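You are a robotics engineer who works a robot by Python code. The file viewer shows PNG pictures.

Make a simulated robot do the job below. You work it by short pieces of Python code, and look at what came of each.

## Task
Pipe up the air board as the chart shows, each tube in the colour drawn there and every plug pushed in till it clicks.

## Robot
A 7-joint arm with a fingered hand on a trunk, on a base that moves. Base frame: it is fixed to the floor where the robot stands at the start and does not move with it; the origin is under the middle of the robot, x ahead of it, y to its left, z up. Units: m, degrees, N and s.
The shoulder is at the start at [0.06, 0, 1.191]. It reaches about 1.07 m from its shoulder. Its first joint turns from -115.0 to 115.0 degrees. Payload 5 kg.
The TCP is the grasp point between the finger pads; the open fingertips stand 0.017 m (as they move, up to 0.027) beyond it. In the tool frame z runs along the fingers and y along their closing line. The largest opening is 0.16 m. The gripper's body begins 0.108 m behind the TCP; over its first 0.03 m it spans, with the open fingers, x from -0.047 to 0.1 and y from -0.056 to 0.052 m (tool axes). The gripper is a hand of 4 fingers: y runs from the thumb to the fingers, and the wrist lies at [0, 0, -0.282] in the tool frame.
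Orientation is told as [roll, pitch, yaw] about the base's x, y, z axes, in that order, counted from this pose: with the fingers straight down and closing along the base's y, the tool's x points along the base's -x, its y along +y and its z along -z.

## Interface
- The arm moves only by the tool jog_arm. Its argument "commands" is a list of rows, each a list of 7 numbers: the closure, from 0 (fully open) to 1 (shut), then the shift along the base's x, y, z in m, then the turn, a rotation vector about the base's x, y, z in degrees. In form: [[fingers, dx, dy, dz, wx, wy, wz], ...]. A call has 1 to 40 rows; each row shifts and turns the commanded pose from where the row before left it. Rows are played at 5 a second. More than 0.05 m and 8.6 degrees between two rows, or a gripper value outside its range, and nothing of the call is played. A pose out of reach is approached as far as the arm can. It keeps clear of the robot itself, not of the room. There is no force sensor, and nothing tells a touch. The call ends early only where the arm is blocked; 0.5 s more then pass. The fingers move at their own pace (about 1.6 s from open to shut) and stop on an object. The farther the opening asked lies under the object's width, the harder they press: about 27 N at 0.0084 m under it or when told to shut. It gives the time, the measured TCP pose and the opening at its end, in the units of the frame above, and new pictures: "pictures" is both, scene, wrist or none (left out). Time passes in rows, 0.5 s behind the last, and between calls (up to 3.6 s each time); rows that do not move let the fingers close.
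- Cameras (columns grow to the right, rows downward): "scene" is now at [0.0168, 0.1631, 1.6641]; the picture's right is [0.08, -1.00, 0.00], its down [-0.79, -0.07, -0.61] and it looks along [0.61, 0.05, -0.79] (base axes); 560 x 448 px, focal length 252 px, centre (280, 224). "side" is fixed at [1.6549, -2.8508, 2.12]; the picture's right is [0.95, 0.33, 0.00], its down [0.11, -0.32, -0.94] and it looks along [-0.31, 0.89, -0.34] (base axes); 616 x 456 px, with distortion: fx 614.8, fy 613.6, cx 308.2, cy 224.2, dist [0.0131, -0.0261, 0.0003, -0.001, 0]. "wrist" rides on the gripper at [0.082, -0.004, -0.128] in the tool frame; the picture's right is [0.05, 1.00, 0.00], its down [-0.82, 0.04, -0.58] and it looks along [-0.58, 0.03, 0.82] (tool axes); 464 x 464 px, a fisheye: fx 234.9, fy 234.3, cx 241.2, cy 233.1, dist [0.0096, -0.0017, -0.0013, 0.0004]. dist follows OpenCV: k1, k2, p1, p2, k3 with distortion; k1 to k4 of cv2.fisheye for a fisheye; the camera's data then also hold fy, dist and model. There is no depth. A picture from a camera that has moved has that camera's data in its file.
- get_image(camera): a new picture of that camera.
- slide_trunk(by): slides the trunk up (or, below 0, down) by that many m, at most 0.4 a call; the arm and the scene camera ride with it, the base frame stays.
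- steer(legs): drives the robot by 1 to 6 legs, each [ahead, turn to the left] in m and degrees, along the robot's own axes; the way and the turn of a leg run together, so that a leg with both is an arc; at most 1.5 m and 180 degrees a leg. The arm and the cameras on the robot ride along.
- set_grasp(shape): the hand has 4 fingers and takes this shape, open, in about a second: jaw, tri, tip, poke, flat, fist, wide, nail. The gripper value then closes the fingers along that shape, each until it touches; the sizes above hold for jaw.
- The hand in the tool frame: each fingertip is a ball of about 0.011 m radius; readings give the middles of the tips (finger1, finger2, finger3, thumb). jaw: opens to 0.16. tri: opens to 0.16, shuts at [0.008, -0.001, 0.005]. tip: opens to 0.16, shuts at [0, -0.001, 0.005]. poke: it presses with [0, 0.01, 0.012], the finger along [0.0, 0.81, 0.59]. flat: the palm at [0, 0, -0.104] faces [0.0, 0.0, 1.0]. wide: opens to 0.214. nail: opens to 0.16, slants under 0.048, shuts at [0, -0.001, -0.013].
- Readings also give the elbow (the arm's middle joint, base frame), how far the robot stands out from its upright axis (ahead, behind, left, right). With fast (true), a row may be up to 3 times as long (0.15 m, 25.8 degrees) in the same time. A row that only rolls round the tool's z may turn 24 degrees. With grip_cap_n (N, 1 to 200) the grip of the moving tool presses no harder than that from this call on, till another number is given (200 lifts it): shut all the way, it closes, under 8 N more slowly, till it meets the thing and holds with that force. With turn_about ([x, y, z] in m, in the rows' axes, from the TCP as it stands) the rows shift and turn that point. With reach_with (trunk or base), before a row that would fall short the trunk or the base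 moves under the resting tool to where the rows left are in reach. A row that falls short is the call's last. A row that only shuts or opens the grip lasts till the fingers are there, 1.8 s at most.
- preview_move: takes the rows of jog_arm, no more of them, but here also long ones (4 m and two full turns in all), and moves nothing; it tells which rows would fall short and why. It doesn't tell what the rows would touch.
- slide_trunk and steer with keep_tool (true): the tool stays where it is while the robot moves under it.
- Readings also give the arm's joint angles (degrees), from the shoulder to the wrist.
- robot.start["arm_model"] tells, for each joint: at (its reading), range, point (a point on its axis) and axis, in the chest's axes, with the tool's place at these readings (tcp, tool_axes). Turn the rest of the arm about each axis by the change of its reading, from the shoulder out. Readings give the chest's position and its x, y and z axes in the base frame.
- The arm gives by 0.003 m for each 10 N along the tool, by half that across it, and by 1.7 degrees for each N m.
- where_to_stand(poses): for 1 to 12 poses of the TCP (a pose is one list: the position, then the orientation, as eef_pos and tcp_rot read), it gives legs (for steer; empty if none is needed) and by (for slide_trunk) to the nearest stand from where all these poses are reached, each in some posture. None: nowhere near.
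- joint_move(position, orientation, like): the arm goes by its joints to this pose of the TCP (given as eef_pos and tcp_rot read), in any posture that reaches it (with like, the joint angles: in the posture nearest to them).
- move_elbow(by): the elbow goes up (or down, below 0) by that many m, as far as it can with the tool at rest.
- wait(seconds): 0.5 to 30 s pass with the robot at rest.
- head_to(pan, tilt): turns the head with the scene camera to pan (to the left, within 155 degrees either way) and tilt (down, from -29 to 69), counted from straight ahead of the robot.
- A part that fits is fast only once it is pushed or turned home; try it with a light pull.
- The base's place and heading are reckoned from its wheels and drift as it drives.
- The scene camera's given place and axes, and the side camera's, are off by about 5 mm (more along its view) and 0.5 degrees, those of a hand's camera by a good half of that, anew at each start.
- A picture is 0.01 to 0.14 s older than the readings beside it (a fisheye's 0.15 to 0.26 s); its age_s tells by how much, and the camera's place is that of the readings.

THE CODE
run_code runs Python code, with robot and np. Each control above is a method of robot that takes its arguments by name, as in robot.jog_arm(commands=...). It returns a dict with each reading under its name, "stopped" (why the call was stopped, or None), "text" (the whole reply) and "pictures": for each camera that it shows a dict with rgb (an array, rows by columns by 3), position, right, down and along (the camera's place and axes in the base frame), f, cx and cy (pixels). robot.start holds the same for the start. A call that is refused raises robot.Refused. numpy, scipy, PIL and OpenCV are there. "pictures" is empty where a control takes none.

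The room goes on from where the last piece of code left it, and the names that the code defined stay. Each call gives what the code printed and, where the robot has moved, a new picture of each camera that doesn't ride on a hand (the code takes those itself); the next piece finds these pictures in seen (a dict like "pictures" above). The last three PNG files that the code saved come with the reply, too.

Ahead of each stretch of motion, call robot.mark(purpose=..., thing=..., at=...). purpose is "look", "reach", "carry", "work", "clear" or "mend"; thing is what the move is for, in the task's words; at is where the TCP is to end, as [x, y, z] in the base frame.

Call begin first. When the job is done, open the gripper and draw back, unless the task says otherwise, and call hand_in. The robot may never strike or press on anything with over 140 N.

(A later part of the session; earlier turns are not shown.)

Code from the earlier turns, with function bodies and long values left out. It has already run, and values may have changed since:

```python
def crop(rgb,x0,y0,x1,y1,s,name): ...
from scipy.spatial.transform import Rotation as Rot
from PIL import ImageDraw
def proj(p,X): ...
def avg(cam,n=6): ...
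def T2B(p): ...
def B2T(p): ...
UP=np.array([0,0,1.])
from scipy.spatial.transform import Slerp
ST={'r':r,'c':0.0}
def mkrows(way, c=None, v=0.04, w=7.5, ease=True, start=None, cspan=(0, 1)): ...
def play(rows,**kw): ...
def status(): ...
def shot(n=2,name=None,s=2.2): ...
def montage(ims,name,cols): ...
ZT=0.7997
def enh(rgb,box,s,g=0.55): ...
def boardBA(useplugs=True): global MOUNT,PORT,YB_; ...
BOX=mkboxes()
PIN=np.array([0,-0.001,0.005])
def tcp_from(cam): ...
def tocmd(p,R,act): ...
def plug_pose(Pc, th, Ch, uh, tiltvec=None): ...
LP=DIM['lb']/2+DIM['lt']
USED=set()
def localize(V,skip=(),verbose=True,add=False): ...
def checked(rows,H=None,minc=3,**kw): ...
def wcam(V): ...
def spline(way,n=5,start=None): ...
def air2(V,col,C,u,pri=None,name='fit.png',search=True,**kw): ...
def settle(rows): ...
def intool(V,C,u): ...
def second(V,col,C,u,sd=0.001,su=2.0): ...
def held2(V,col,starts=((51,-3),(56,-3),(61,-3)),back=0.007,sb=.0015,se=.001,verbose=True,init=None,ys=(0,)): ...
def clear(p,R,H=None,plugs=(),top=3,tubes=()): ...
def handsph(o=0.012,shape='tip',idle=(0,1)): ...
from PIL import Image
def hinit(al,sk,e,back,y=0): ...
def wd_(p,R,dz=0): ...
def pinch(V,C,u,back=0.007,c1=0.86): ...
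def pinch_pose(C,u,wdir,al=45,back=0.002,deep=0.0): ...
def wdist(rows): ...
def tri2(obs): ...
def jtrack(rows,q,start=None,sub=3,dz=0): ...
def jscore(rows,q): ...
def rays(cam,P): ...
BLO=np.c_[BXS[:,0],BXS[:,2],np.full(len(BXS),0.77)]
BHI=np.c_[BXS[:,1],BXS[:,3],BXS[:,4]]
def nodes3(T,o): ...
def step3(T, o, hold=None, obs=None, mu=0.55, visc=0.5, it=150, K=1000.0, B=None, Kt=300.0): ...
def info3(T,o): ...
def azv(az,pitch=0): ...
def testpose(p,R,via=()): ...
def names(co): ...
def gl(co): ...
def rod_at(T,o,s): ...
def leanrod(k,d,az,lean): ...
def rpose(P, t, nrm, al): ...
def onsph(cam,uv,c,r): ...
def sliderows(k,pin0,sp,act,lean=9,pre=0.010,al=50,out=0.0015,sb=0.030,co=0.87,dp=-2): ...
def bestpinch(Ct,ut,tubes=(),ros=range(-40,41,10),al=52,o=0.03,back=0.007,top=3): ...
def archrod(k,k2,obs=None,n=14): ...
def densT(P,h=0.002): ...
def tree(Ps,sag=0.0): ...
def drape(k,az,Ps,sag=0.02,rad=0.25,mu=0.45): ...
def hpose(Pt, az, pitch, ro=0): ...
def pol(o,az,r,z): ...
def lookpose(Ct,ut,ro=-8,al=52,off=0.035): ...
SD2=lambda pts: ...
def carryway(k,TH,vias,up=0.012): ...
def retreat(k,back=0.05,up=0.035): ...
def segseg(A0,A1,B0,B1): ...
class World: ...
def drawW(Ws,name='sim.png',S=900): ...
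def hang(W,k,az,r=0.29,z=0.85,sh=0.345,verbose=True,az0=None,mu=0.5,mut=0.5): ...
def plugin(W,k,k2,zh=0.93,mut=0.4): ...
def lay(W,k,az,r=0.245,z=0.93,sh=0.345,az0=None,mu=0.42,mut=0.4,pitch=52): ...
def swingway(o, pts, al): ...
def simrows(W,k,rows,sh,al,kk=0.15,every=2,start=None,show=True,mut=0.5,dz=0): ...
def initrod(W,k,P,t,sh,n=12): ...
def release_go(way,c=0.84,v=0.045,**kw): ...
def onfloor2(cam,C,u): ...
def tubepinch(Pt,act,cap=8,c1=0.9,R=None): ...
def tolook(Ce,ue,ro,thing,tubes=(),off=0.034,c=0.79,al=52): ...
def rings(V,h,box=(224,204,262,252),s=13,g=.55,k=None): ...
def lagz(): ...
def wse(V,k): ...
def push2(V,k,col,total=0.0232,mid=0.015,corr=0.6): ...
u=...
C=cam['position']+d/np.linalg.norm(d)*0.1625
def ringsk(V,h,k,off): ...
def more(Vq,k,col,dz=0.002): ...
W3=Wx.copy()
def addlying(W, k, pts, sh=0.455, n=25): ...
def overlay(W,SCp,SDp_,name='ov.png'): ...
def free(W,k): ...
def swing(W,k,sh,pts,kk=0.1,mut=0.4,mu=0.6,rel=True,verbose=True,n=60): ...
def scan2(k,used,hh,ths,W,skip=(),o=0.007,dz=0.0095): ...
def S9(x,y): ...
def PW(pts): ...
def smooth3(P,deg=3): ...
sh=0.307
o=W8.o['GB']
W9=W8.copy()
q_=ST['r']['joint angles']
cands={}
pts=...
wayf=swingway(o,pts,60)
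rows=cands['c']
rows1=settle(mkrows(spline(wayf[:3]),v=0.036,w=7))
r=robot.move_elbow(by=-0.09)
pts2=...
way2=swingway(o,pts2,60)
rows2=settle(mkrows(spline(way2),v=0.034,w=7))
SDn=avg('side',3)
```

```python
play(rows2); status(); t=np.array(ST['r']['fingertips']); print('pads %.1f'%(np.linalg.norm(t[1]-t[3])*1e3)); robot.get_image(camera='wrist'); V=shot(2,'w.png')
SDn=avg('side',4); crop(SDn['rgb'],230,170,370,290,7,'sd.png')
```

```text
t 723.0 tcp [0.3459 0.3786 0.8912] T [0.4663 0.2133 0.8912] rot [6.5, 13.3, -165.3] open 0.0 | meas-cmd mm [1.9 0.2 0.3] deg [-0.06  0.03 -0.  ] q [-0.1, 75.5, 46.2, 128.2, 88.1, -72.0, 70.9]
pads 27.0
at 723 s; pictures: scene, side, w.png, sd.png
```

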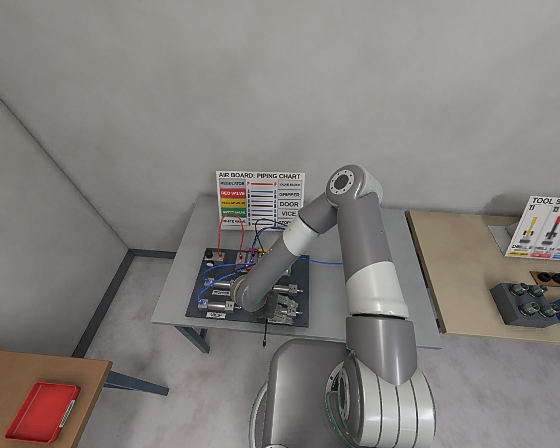

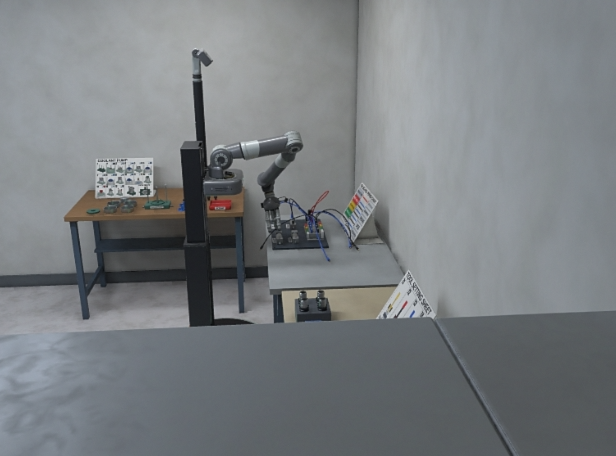

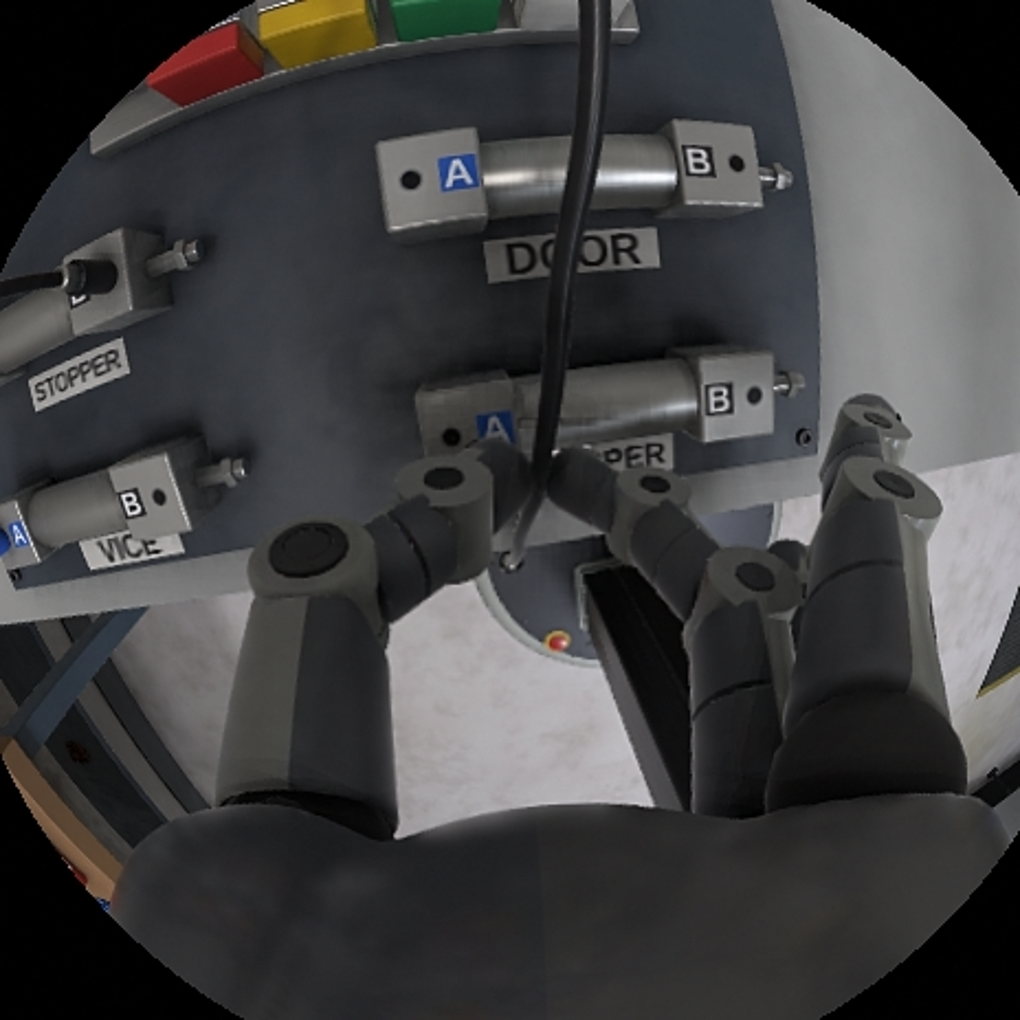

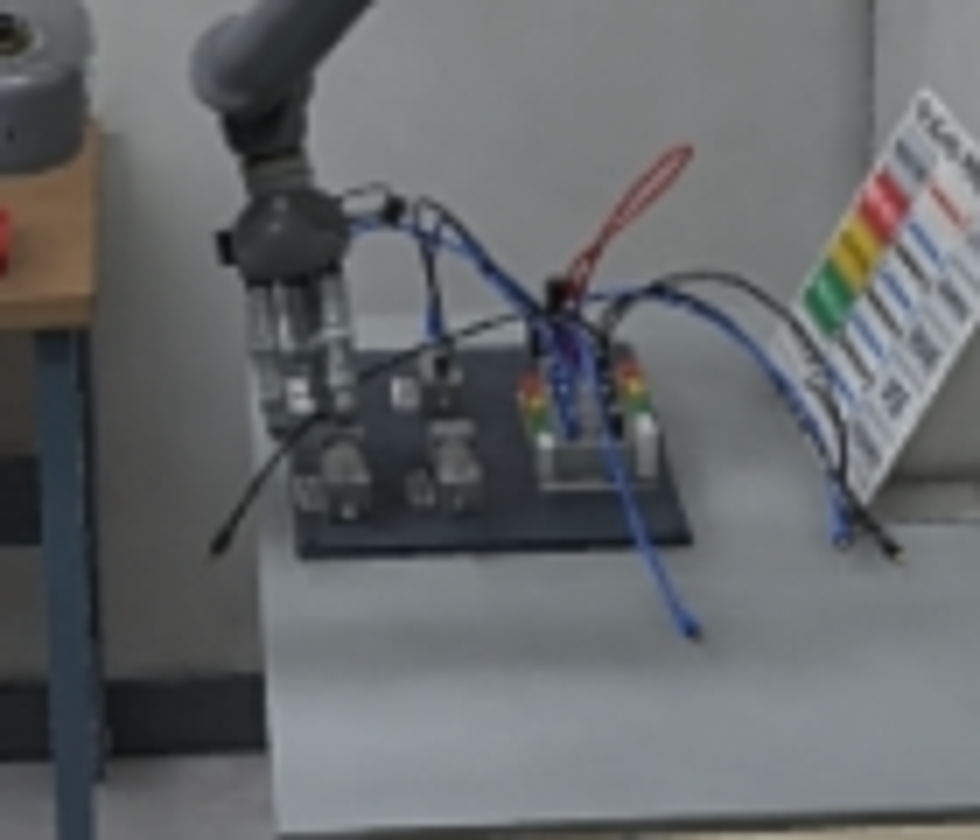

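```python
cam=wcam(V); X,rs_=tri2([(cam,PW([(510,563)])[0]),(SDn,np.array(SD2([(220,541)])[0]))]); print(np.round(B2T(X),4),rs_)
Ce=B2T(X)+[0.002,0,-0.004]; ue=azv(174,54); print(bestpinch(Ce,ue,al=54,ros=range(-10,26,5),o=0.018,top=5))
def tolook2(Ce,ue,ro,thing,tubes=(),off=0.034,c=0.79,al=54,lift=0.012,go=True):
    p,R=lookpose(Ce,ue,ro,al,off); p0,Ra=ST['cmd']; out=T2B(ue*[1,1,0]); out/=np.linalg.norm(out); sl=Slerp([0,1],Rot.from_matrix([Ra,R]))
    rows=[[0.88,0,0,0.002,0,0,0]]; st=(p0+rows[0][1:4],Ra); c0=ST['c']; ST['c']=0.88; dd=p-p0
    way=[(p0+dd*[.3,.3,0.0]+UP*lift*0.3,sl(0.2).as_matrix()),(p0+dd*[.8,.8,.5]+UP*lift*0.5,sl(0.6).as_matrix()),(p,R)]
    rows+=settle(mkrows(spline(way,start=st),c=c,v=0.03,w=6,start=st,cspan=(0,.3))); ST['c']=c0; print(jscore(rows,ST['r']['joint angles']))
    if checked(rows,plugs=USED,tubes=tubes) and go:
        robot.mark(purpose='reach',thing=thing,at=[float(x) for x in p+R[:,2]*off]); play(rows); status(); robot.get_image(camera='wrist'); return shot(3,'w.png')
tolook2(Ce,ue,8,'',go=False)
```

```text
[0.3694 0.2233 0.7498] [[0.0, -0.0], [-0.0, -0.0]]
[((10.0, 'table', 'thk1'), 10, 0.467), ((6.9, 'table', 'thk2'), 15, 0.483), ((5.9, 'table', 'f1k1'), 5, 0.453), ((1.9, 'table', 'thk2'), 20, 0.499), ((-0.9, 'table', 'f10'), 0, 0.441)]
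q6 72 err 0.000 q1max -0 q5max 88 elz 1.32-1.44
rows 9 clear ((12.8, 'table', 'thn'), 5) every row is in reach
at 723 s; pictures: scene, side
```

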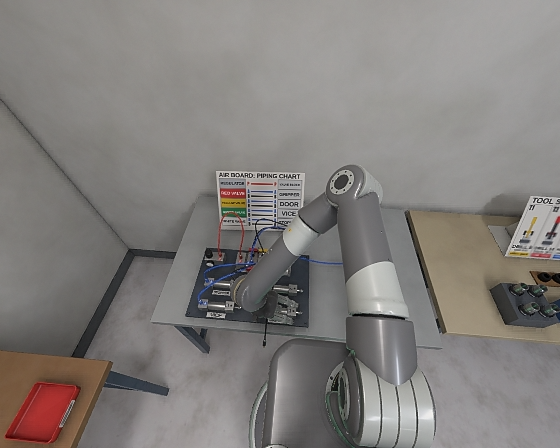

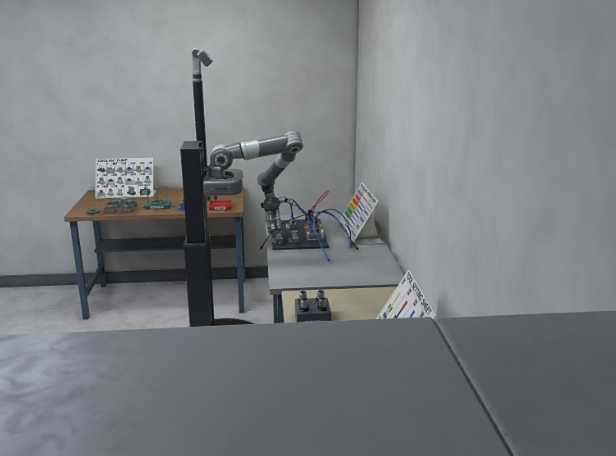

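```python
Ce=np.array([0.366,0.225,0.752]); ue=azv(173,53)
V=tolook2(Ce,ue,8,'black plug of the tube from green valve B')
SDn=avg('side',6); crop(SDn['rgb'],230,170,370,290,7,'sd.png')
```

```text
q6 72 err 0.000 q1max -0 q5max 88 elz 1.33-1.44
rows 9 clear ((18.7, 'table', 'thn'), 5) every row is in reach
t 725.2 tcp [0.2439 0.3499 0.796 ] T [0.3612 0.2268 0.796 ] rot [5.1, 17.3, -169.1] open 0.0331 | meas-cmd mm [ 2.6 -1.5  1.2] deg [-0.05 -0.1  -0.21] q [-17.3, 91.6, 38.3, 124.1, 78.0, -81.3, 100.9]
at 725 s; pictures: scene, side, w.png, sd.png
```

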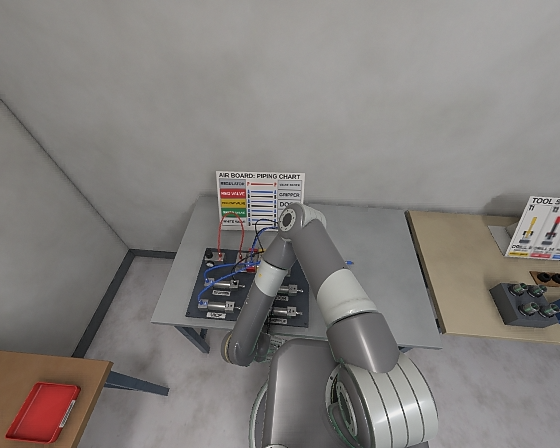

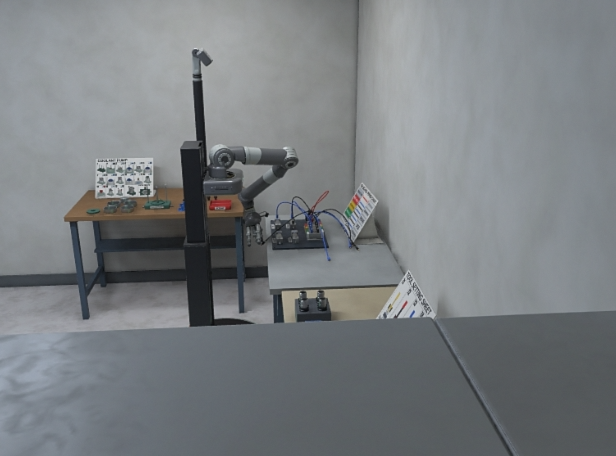

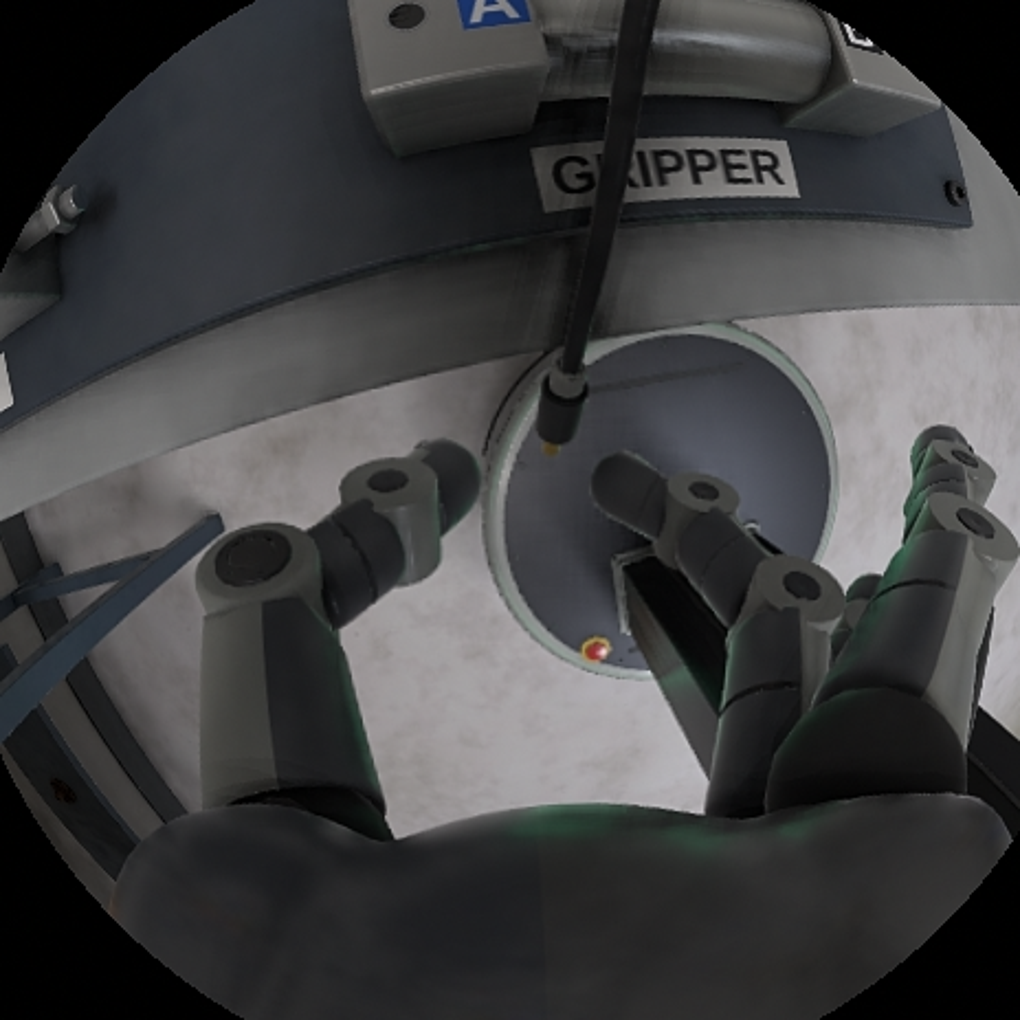

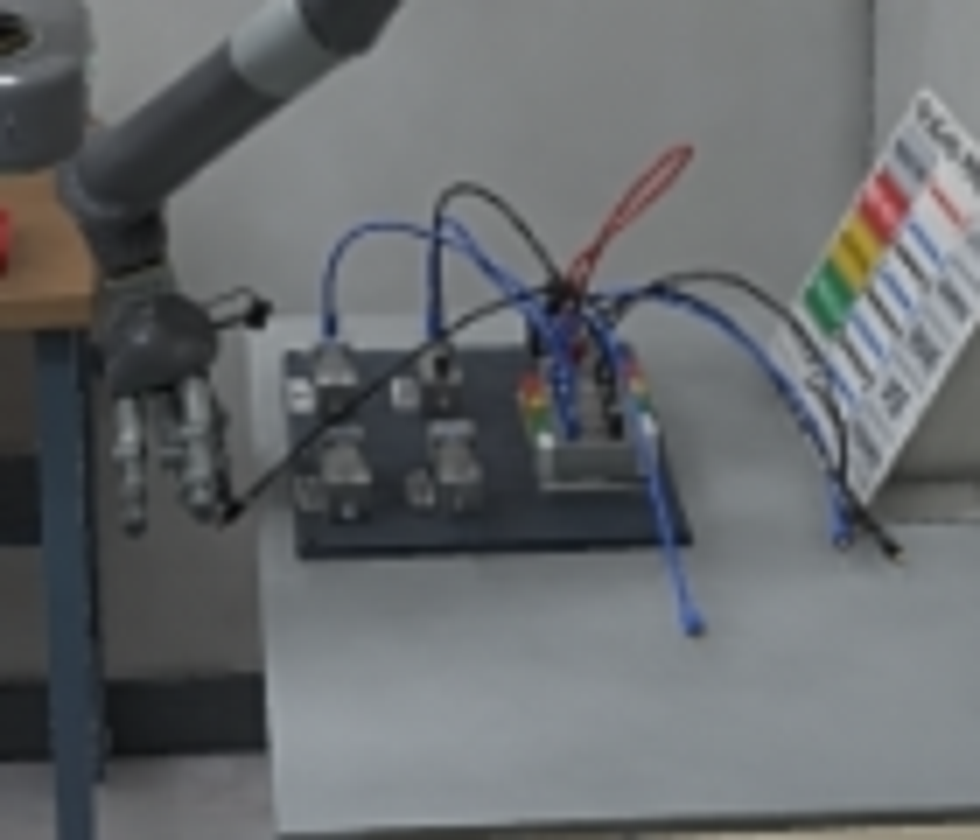

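```python
V=shot(4); cam=wcam(V); X,rs_=tri2([(cam,PW([(562,410)])[0]),(SDn,np.array(SD2([(231,512)])[0]))]); print(np.round(B2T(X),4),rs_,np.linalg.norm(X-cam['position']))
C,u=air2(V,'k',X,T2B(azv(172,46))); intool(V,C,u)
for al in (52,55,58,61): print(al,bestpinch(B2T(C),B2T(u),al=al,ros=range(-10,26,3),o=0.018,top=3,back=0.008))
```

```text
[0.3811 0.2159 0.7791] [[0.3, 2.1], [0.2, 0.0]] 0.1644590254137098
Traceback (most recent call last):
  File "code474", line 2, in <module>
    C,u=air2(V,'k',X,T2B(azv(172,46))); intool(V,C,u)
        ~~~~^^^^^^^^^^^^^^^^^^^^^^^^^^
  File "code106", line 5, in air2
    if search: C,u=air([V],col,C,u,name=None,**kw)
                   ~~~^^^^^^^^^^^^^^^^^^^^^^^^^^^^
  File "code81", line 7, in air
    v=u+np.radians(d1)*e1+np.radians(d2)*e2; v/=np.linalg.norm(v); sc=gscore(V,col,templ(cam,C,v,bl),SH); i=sc.argmax()
                                                                                   ~~~~~^^^^^^^^^^^^
  File "code50", line 15, in templ
    sm=S2C[COL[0]]; o=cam['position']; X,rad,cs=pts2(o,C,u,sm); d=X-o; t=np.linalg.norm(d,axis=1); d/=t[:,None]; vis=np.ones(len(X),bool); h=DIM['lb']/2
                                                ~~~~^^^^^^^^^^
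TypeError: 'list' object is not callable
at 725 s; pictures: none, as the robot has not moved
```

```python
import linecache,re,ast
keys=sorted([k_ for k_ in linecache.cache if re.fullmatch(r'code\d+',k_)],key=lambda s:int(s[4:])); print(len(keys),keys[:3],keys[-3:])
DEFS={}
for k_ in keys:
    src=''.join(linecache.cache[k_][2])
    try: tree=ast.parse(src)
    except Exception: continue
    for n_ in tree.body:
        if isinstance(n_,ast.FunctionDef): DEFS[n_.name]=(k_,ast.get_source_segment(src,n_))
print([(n_,DEFS[n_][0]) for n_ in DEFS if not callable(globals().get(n_))])
print(DEFS.get('pts2'))
```

```text
476 ['code0', 'code1', 'code2'] ['code473', 'code474', 'code475']
[('pts2', 'code49'), ('tree', 'code369')]
('code49', 'def pts2(o,C,u,sm):\n    w=o-C; w=w-(w@u)*u; dist=np.linalg.norm(w); e1=w/dist; e2=np.array([u[1]*e1[2]-u[2]*e1[1],u[2]*e1[0]-u[0]*e1[2],u[0]*e1[1]-u[1]*e1[0]])\n    ang=np.where(sm[:,0]==0,sm[:,1]*np.arccos(np.minimum(sm[:,4]/dist,1)),sm[:,2]); rad=np.cos(ang)[:,None]*e1+np.sin(ang)[:,None]*e2\n    return C+sm[:,3:4]*u+sm[:,4:5]*rad,rad,np.cos(ang)')
at 725 s; pictures: none, as the robot has not moved
```

```python
exec(DEFS['pts2'][1],globals()); exec(DEFS['tree'][1],globals())
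_all={}
for k_ in keys:
    try: _t=ast.parse(''.join(linecache.cache[k_][2]))
    except Exception: continue
    for n_ in _t.body:
        if isinstance(n_,ast.FunctionDef): _all.setdefault(n_.name,[]).append(int(k_[4:]))
print({n_:v_ for n_,v_ in _all.items() if max(v_)>=405 and min(v_)<405})
C,u=air2(V,'k',X,T2B(azv(172,46))); intool(V,C,u)
for al in (52,55,58,61): print(al,bestpinch(B2T(C),B2T(u),al=al,ros=range(-10,26,3),o=0.018,top=3,back=0.008))
```

```text
{'overlay': [15, 455]}
air: T [0.3837 0.2166 0.7817] head 189.6 pitch 44.6 score 63 rms 0.51 n 97 [0.2 0.3 1.6 0.3 0.6]
air2: T [0.3839 0.2168 0.7833] head 190.1 pitch 46.3 cost 641 n 1057 dist 0.1598
in tool: alpha 61.1 skew -3.1 | e 21.2 back -10.8 y 6.0
52 [((-2.7, 'table', 'th0'), 2, 0.426), ((-3.8, 'table', 'th0'), 5, 0.434), ((-4.9, 'table', 'th0'), 8, 0.443)]
55 [((-2.3, 'table', 'th0'), 2, 0.424), ((-3.2, 'table', 'th0'), 5, 0.433), ((-4.3, 'table', 'th0'), 8, 0.442)]
58 [((-2.3, 'table', 'th0'), 2, 0.424), ((-3.1, 'table', 'th0'), 5, 0.433), ((-3.8, 'table', 'th0'), 8, 0.442)]
61 [((-2.2, 'table', 'th0'), 2, 0.424), ((-3.0, 'table', 'th0'), 5, 0.433), ((-3.8, 'table', 'th0'), 8, 0.443)]
at 725 s; pictures: fit.png
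```

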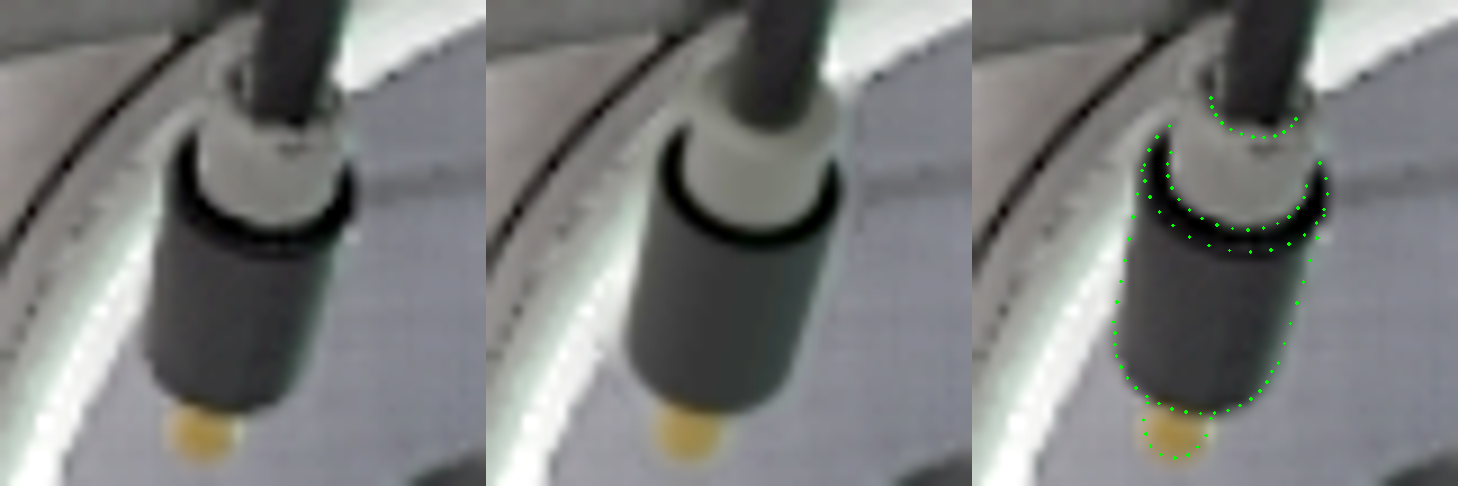

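```python
C=(C*2+X)/3; cam=wcam(V); C=cam['position']+rays(cam,proj(cam,V['fit']['C'])[None])[0]*np.linalg.norm(C-cam['position']); print(np.round(B2T(C),4))
def pinch2(C,u,ro,al,back,sk=0,e=0):
    wd=Rot.from_rotvec(u*np.radians(ro)).apply(UP); p,R=pinch_pose(C,u,wd,al,back); P=p+R@PIN; n=np.cross(R[:,1],u); n*=np.sign(n@R[:,2])/np.linalg.norm(n)
    R2=Rot.from_rotvec(n*np.radians(sk)).as_matrix()@R; return P-n*e-R2@PIN,R2
out=[]
for ro in range(-15,16,5):
    for sk in (-9,-6,-3,0,3,6,9):
        p,R=pinch2(C,u,ro,55,0.0075,sk,0.0005); c=clear(p,R,handsph(0.018),plugs=USED,top=3); out.append((c[0][0],ro,sk,c))
for x in sorted(out,reverse=True)[:8]: print(x[1:])
print([x[1:] for x in sorted(out,reverse=True) if abs(x[2])<=3][:3])
```

```text
[0.3837 0.2166 0.7818]
(0, 3, [(-1.6, 'table', 'th0'), (21.5, 'plate', 'thk1'), (48.4, 'grAh', 'thk1')])
(-5, 9, [(-1.7, 'table', 'th0'), (22.4, 'plate', 'thk1'), (48.8, 'grAh', 'thk1')])
(5, -3, [(-2.0, 'table', 'thk1'), (21.0, 'plate', 'thk1'), (47.9, 'grAh', 'thk1')])
(5, 0, [(-2.3, 'table', 'th0'), (20.0, 'plate', 'thk1'), (46.9, 'grAh', 'thk1')])
(5, -6, [(-2.3, 'table', 'thk1'), (22.0, 'plate', 'thk1'), (46.1, 'grBh', 'f1k1')])
(5, -9, [(-2.4, 'table', 'thk1'), (19.1, 'plate', 'f10'), (42.6, 'grBh', 'f1k1')])
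(0, 6, [(-2.4, 'table', 'th0'), (20.7, 'plate', 'thk1'), (47.5, 'grAh', 'thk2')])
(0, 0, [(-2.7, 'table', 'f10'), (21.6, 'plate', 'f1k1'), (48.1, 'grBh', 'f1k1')])
[(0, 3, [(-1.6, 'table', 'th0'), (21.5, 'plate', 'thk1'), (48.4, 'grAh', 'thk1')]), (5, -3, [(-2.0, 'table', 'thk1'), (21.0, 'plate', 'thk1'), (47.9, 'grAh', 'thk1')]), (5, 0, [(-2.3, 'table', 'th0'), (20.0, 'plate', 'thk1'), (46.9, 'grAh', 'thk1')])]
at 725 s; pictures: none, as the robot has not moved
```

```python
out=[]
for al in (52,55,58):
  for ro in range(-50,-9,5):
    for sk in (-6,-3,0,3,6):
        p,R=pinch2(C,u,ro,al,0.0075,sk,0.0005); c=clear(p,R,handsph(0.018),plugs=USED,top=3); out.append((c[0][0],al,ro,sk,c,round(wd_(p,R),3)))
for x in sorted(out,reverse=True)[:10]: print(x[1:])
```

```text
(58, -10, 6, [(-8.2, 'table', 'f1k1'), (18.6, 'plate', 'f1k1'), (45.5, 'grBh', 'f1k1')], 0.389)
(55, -10, 6, [(-10.0, 'table', 'f1k1'), (17.0, 'plate', 'f1k1'), (43.9, 'grBh', 'f1k1')], 0.39)
(58, -10, 3, [(-11.3, 'table', 'f10'), (15.3, 'plate', 'f1k1'), (42.2, 'grBh', 'f1k1')], 0.392)
(52, -10, 6, [(-11.5, 'table', 'f1k1'), (15.5, 'plate', 'f1k1'), (42.4, 'grBh', 'f1k1')], 0.392)
(55, -10, 3, [(-11.8, 'table', 'f10'), (13.7, 'plate', 'f1k1'), (40.7, 'grBh', 'f1k1')], 0.393)
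(52, -10, 3, [(-12.1, 'table', 'f10'), (12.3, 'plate', 'f1k1'), (39.2, 'grBh', 'f1k1')], 0.396)
(58, -15, 6, [(-14.2, 'table', 'f10'), (12.8, 'plate', 'f10'), (39.7, 'grBh', 'f10')], 0.382)
(58, -10, 0, [(-14.9, 'table', 'f10'), (12.1, 'plate', 'f1k1'), (39.0, 'grBh', 'f1k1')], 0.395)
(55, -10, 0, [(-15.3, 'table', 'f10'), (10.5, 'plate', 'f1k1'), (37.4, 'grBh', 'f1k1')], 0.397)
(55, -15, 6, [(-15.7, 'table', 'f1k1'), (11.3, 'plate', 'f1k1'), (38.2, 'grBh', 'f1k1')], 0.384)
at 725 s; pictures: none, as the robot has not moved
```

```python
from scipy.ndimage import map_coordinates,gaussian_filter1d
G=V['rgb'].astype(float).mean(2); I=Image.fromarray(V['rgb'][130:215,130:330]).resize((1400,595),Image.BICUBIC); d_=ImageDraw.Draw(I)
for a_,cl in ((0.405,(255,0,0)),):
    for b_ in np.arange(0.12,0.33,0.01):
        q=(proj(cam,T2B(np.array([a_,b_,ZT])))-[130,130]+.5)*7; d_.ellipse([q[0]-2,q[1]-2,q[0]+2,q[1]+2],fill=cl)
I.save('e.png')
for b_ in (0.15,0.18,0.25,0.27,0.29):
    aa=np.linspace(0.395,0.415,81); uv=proj(cam,T2B(np.stack([aa,aa*0+b_,aa*0+ZT],1))); pr=map_coordinates(G,[uv[:,1],uv[:,0]],order=1); g=np.abs(np.gradient(gaussian_filter1d(pr,2))); print(b_,round(aa[g.argmax()],4))
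Vl=V; localize(V); print(np.round(B2T(V['cam']['position']-cam['position'])*1e3,1))
```

```text
0.15 0.4035
0.18 0.401
0.25 0.4025
0.27 0.4022
0.29 0.4018
loc {} dv [-0.81  0.18 -0.52  0.04  0.    0.02]
[-0.7  0.5 -0.5]
at 725 s; pictures: e.png
```

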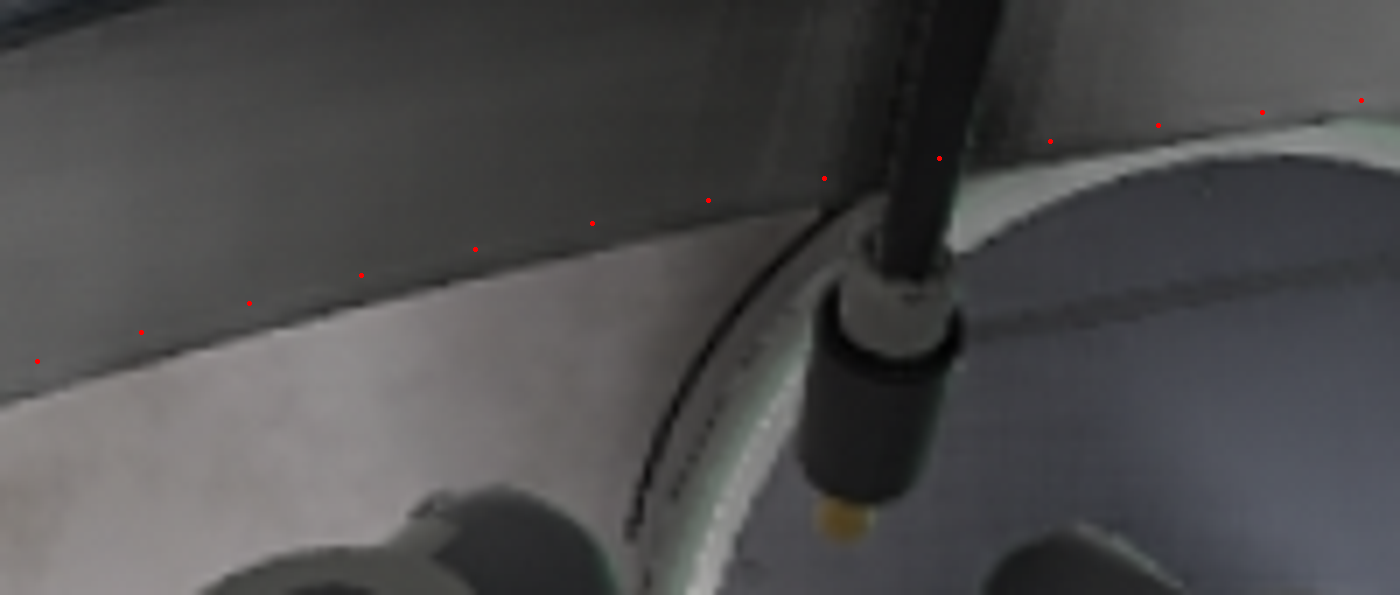

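```python
BOX['table']=[0.402]+list(BOX['table'][1:]) if isinstance(BOX['table'],list) else (0.402,)+tuple(BOX['table'][1:])
print(BLO[0],BHI[0]); BLO[0][0]=0.402
for back in (0.001,-0.001,-0.003):
    out=[]
    for al in (53,56):
      for ro in range(-4,13,2):
        for sk in (-4,-2,0,2,4):
            p,R=pinch2(C,u,ro,al,back,sk,0.0005); c=clear(p,R,handsph(0.018),plugs=USED,top=1); out.append((c[0][0],al,ro,sk,c[0]))
    print(back,[x[1:] for x in sorted(out,reverse=True)[:4]])
```

```text
[ 0.405 -0.47   0.77 ] [1.12   0.7    0.7997]
0.001 [(56, -2, 4, (0.0, 'table', 'th0')), (56, 0, 4, (-0.5, 'table', 'th0')), (56, 0, 2, (-0.6, 'table', 'thk1')), (56, 0, 0, (-1.2, 'table', 'f10'))]
-0.001 [(56, -2, 4, (0.7, 'table', 'f1k1')), (56, -2, 2, (-0.1, 'table', 'f1k1')), (56, 0, 0, (-0.2, 'table', 'thk1')), (56, 0, 2, (-0.3, 'table', 'thk1'))]
-0.003 [(56, -2, 4, (1.2, 'table', 'thk1')), (56, 0, 0, (0.5, 'table', 'thk1')), (56, 0, 2, (0.2, 'table', 'thk1')), (56, -2, 2, (0.2, 'table', 'f1k1'))]
at 725 s; pictures: none, as the robot has not moved
```

```python
for back in (0.002,0.0,-0.002):
  for al in (60,64,68):
    out=[]
    for ro in range(-6,9,2):
        for sk in (-4,-2,0,2,4):
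            p,R=pinch2(C,u,ro,al,back,sk,0.0005); c=clear(p,R,handsph(0.018),plugs=USED,top=1); out.append((c[0][0],ro,sk,c[0]))
    print(back,al,[x[1:] for x in sorted(out,reverse=True)[:3]])
for al in (60,64,68):
    hq=hinit(al,-1,0,0,-1.5)
    for th in (-20,-30,-40):
        pe,Re=plug_pose(PORT['viB']+UP*(LP-0.009),th,*hq); print(al,th,clear(pe,Re,handsph(0.007),plugs=USED,top=4,tubes=W3.tubes()),round(wd_(pe,Re),2))
```

```text
0.002 60 [(0, 2, (-0.6, 'table', 'th0')), (-2, 4, (-0.6, 'table', 'th0')), (2, 0, (-0.7, 'table', 'th0'))]
0.002 64 [(4, -4, (-0.2, 'table', 'thk1')), (-2, 4, (-0.5, 'table', 'th0')), (4, -2, (-0.6, 'table', 'th0'))]
0.002 68 [(2, -2, (-0.0, 'table', 'th0')), (4, -4, (-0.1, 'table', 'th0')), (0, 0, (-0.1, 'table', 'thn'))]
0.0 60 [(-2, 4, (0.8, 'table', 'th0')), (0, 2, (0.7, 'table', 'th0')), (0, 4, (0.2, 'table', 'th0'))]
0.0 64 [(0, 2, (0.8, 'table', 'th0')), (0, 0, (0.8, 'table', 'f10')), (-2, 4, (0.8, 'table', 'th0'))]
0.0 68 [(4, -4, (1.3, 'table', 'th0')), (2, -2, (1.3, 'table', 'th0')), (0, 0, (1.3, 'table', 'thn'))]
-0.002 60 [(-2, 4, (2.1, 'table', 'th0')), (0, 2, (1.4, 'table', 'thk1')), (0, 0, (1.4, 'table', 'f10'))]
-0.002 64 [(-2, 4, (2.2, 'table', 'th0')), (2, -2, (2.1, 'table', 'f10')), (0, 2, (2.1, 'table', 'th0'))]
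-0.002 68 [(2, -2, (2.7, 'table', 'th0')), (4, -4, (2.6, 'table', 'th0')), (0, 0, (2.6, 'table', 'thn'))]
60 -20 [(0.8, 'viBh', 'thn'), (5.4, 'vibar', 'th0'), (13.4, 'virod', 'f2n'), (15.2, 'plate', 'f30')] 0.6
60 -30 [(1.1, 'viBh', 'thn'), (5.4, 'vibar', 'th0'), (13.4, 'virod', 'f2n'), (20.4, 'plate', 'f30')] 0.63
60 -40 [(1.4, 'viBh', 'th0'), (5.4, 'vibar', 'th0'), (13.4, 'virod', 'f2n'), (25.9, 'GA', 'th2')] 0.66
64 -20 [(1.4, 'viBh', 'th0'), (5.4, 'vibar', 'th0'), (14.0, 'plate', 'f30'), (14.2, 'virod', 'f2n')] 0.61
64 -30 [(1.4, 'viBh', 'th0'), (5.4, 'vibar', 'th0'), (14.2, 'virod', 'f2n'), (18.7, 'plate', 'f30')] 0.64
64 -40 [(1.4, 'viBh', 'th0'), (5.4, 'vibar', 'th0'), (14.2, 'virod', 'f2n'), (23.8, 'viAh', 'thk2')] 0.68
68 -20 [(1.4, 'viBh', 'th0'), (5.4, 'vibar', 'th0'), (13.1, 'plate', 'f30'), (15.0, 'virod', 'f2n')] 0.62
68 -30 [(1.4, 'viBh', 'th0'), (5.4, 'vibar', 'th0'), (15.0, 'virod', 'f2n'), (17.2, 'plate', 'f30')] 0.66
68 -40 [(1.4, 'viBh', 'th0'), (5.4, 'vibar', 'th0'), (15.0, 'virod', 'f2n'), (20.1, 'viAh', 'thk2')] 0.69
at 725 s; pictures: none, as the robot has not moved
```

```python
def goto_pinch(V,p,R,c=0.82,v=0.012,minc=0.5,tubes=(),o=None):
    pc,Rc=tocmd(p,R,tcp_from(wcam(V))); rows=settle(mkrows([(pc,Rc)],c=c,v=v,w=5,cspan=(0.4,1))); print('at pose',clear(p,R,handsph(o or 0.16*(1-c)),plugs=USED,tubes=tubes))
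    if checked(rows,plugs=USED,minc=minc,tubes=tubes): play(rows,grip_cap_n=200); status(); return shot(4,'w.png')
p,R=pinch2(C,u,0,62,-0.003,1,0.002); Vn=goto_pinch(V,p,R,minc=0)
if Vn is not None: V=Vn; C,u=second(V,'k',C,u)
```

```text
at pose [(2.8, 'table', 'th0'), (32.0, 'plate', 'thk1'), (59.0, 'grAh', 'thk1')]
rows 3 clear ((4.7, 'table', 'th0'), 1) every row is in reach
t 726.2 tcp [0.2649 0.3466 0.7864] T [0.3793 0.2155 0.7864] rot [-0.7, 18.4, -170.9] open 0.0281 | meas-cmd mm [2.9 0.1 0.1] deg [-0.1  -0.17 -0.11] q [-13.2, 92.3, 34.6, 126.8, 66.6, -81.2, 106.1]
in tool: alpha 62.2 skew 1.0 | e 2.8 back -1.5 y 0.3
air: T [0.3834 0.218  0.7821] head 190.0 pitch 45.2 score 64 rms 0.58 n 97 [0.1 0.1 0.3 0.3 0.4]
air2: T [0.3844 0.2179 0.7852] head 189.8 pitch 47.4 cost 860 n 978 dist 0.1531
in tool: alpha 61.1 skew 0.8 | e 0.8 back -4.2 y -1.1
air2: T [0.3837 0.218  0.7824] head 189.9 pitch 46.8 cost 865 n 966 dist 0.1560
in tool: alpha 61.7 skew 0.9 | e 2.2 back -1.7 y -1.1
at 726 s; pictures: scene, side, w.png, fit.png
```

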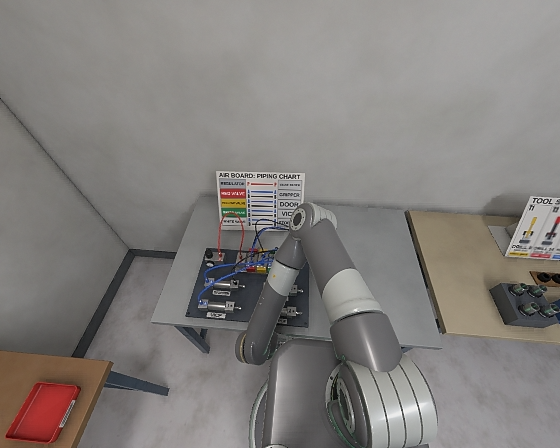

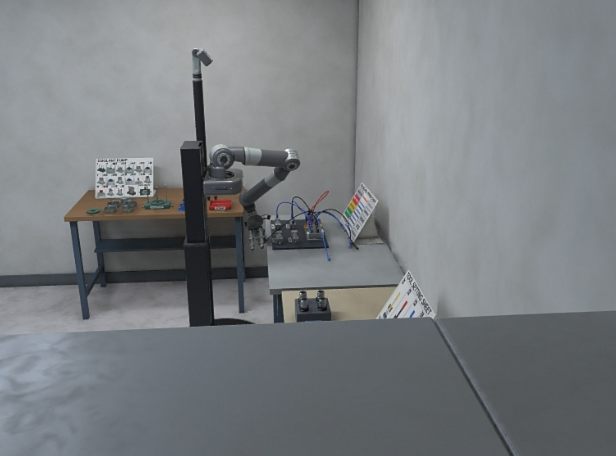

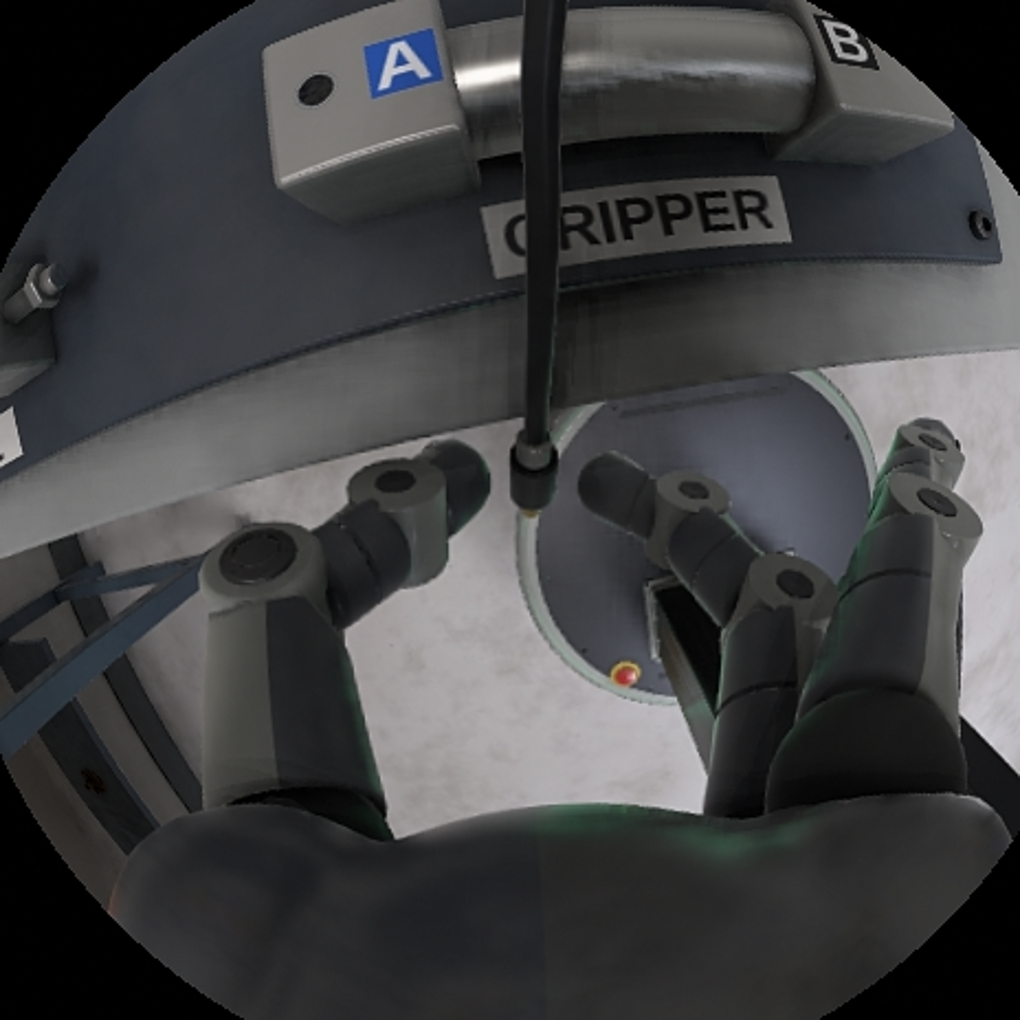

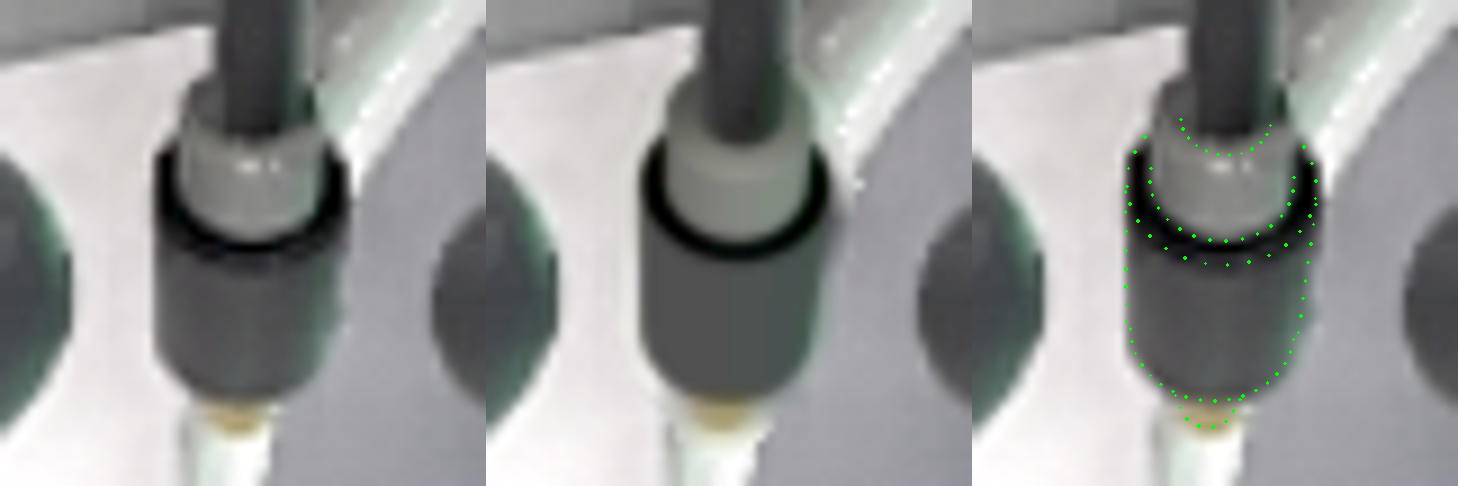

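```python
cam=wcam(V); d=C-cam['position']; C=cam['position']+d/np.linalg.norm(d)*0.1552; intool(V,C,u)
pinch(V,C,u,back=-0.0003); V=shot(4,'w.png'); HP0={'back':0.0005,'sb':0.0015,'se':0.0012}; h=held2(V,'k',starts=((61,0),(64,0)),ys=(-0.001,-0.002),**HP0)
montage([enh(V['rgb'],np.array((224,200,262,252)),13,.55),rings(V,h,box=(224,200,262,252))],'r.png',2)
```

```text
in tool: alpha 61.7 skew 0.9 | e 1.8 back -2.4 y -1.2
t 728.0 tcp [0.2669 0.348  0.7885] T [0.3817 0.216  0.7885] rot [-0.7, 18.4, -170.9] open 0.0101 | meas-cmd mm [ 2.4 -0.1  1.9] deg [-0.1  -0.17 -0.11] q [-13.0, 92.0, 34.7, 126.7, 66.6, -80.8, 105.5]
pad distance 28.9
   alpha 63.8 skew -0.4 e -0.2 back 0.4 y 0.0 tip [-22.3  -0.7  14.7] cost 306 628
   alpha 64.0 skew -0.4 e 0.1 back 0.8 y 0.0 tip [-22.6  -0.6  15.1] cost 307 628
   alpha 63.9 skew -0.4 e -0.1 back 0.6 y 0.0 tip [-22.4  -0.6  14.9] cost 306 628
   alpha 64.0 skew -0.4 e -0.1 back 0.6 y 0.0 tip [-22.4  -0.6  14.9] cost 307 628
at 728 s; pictures: scene, side, w.png, r.png
```

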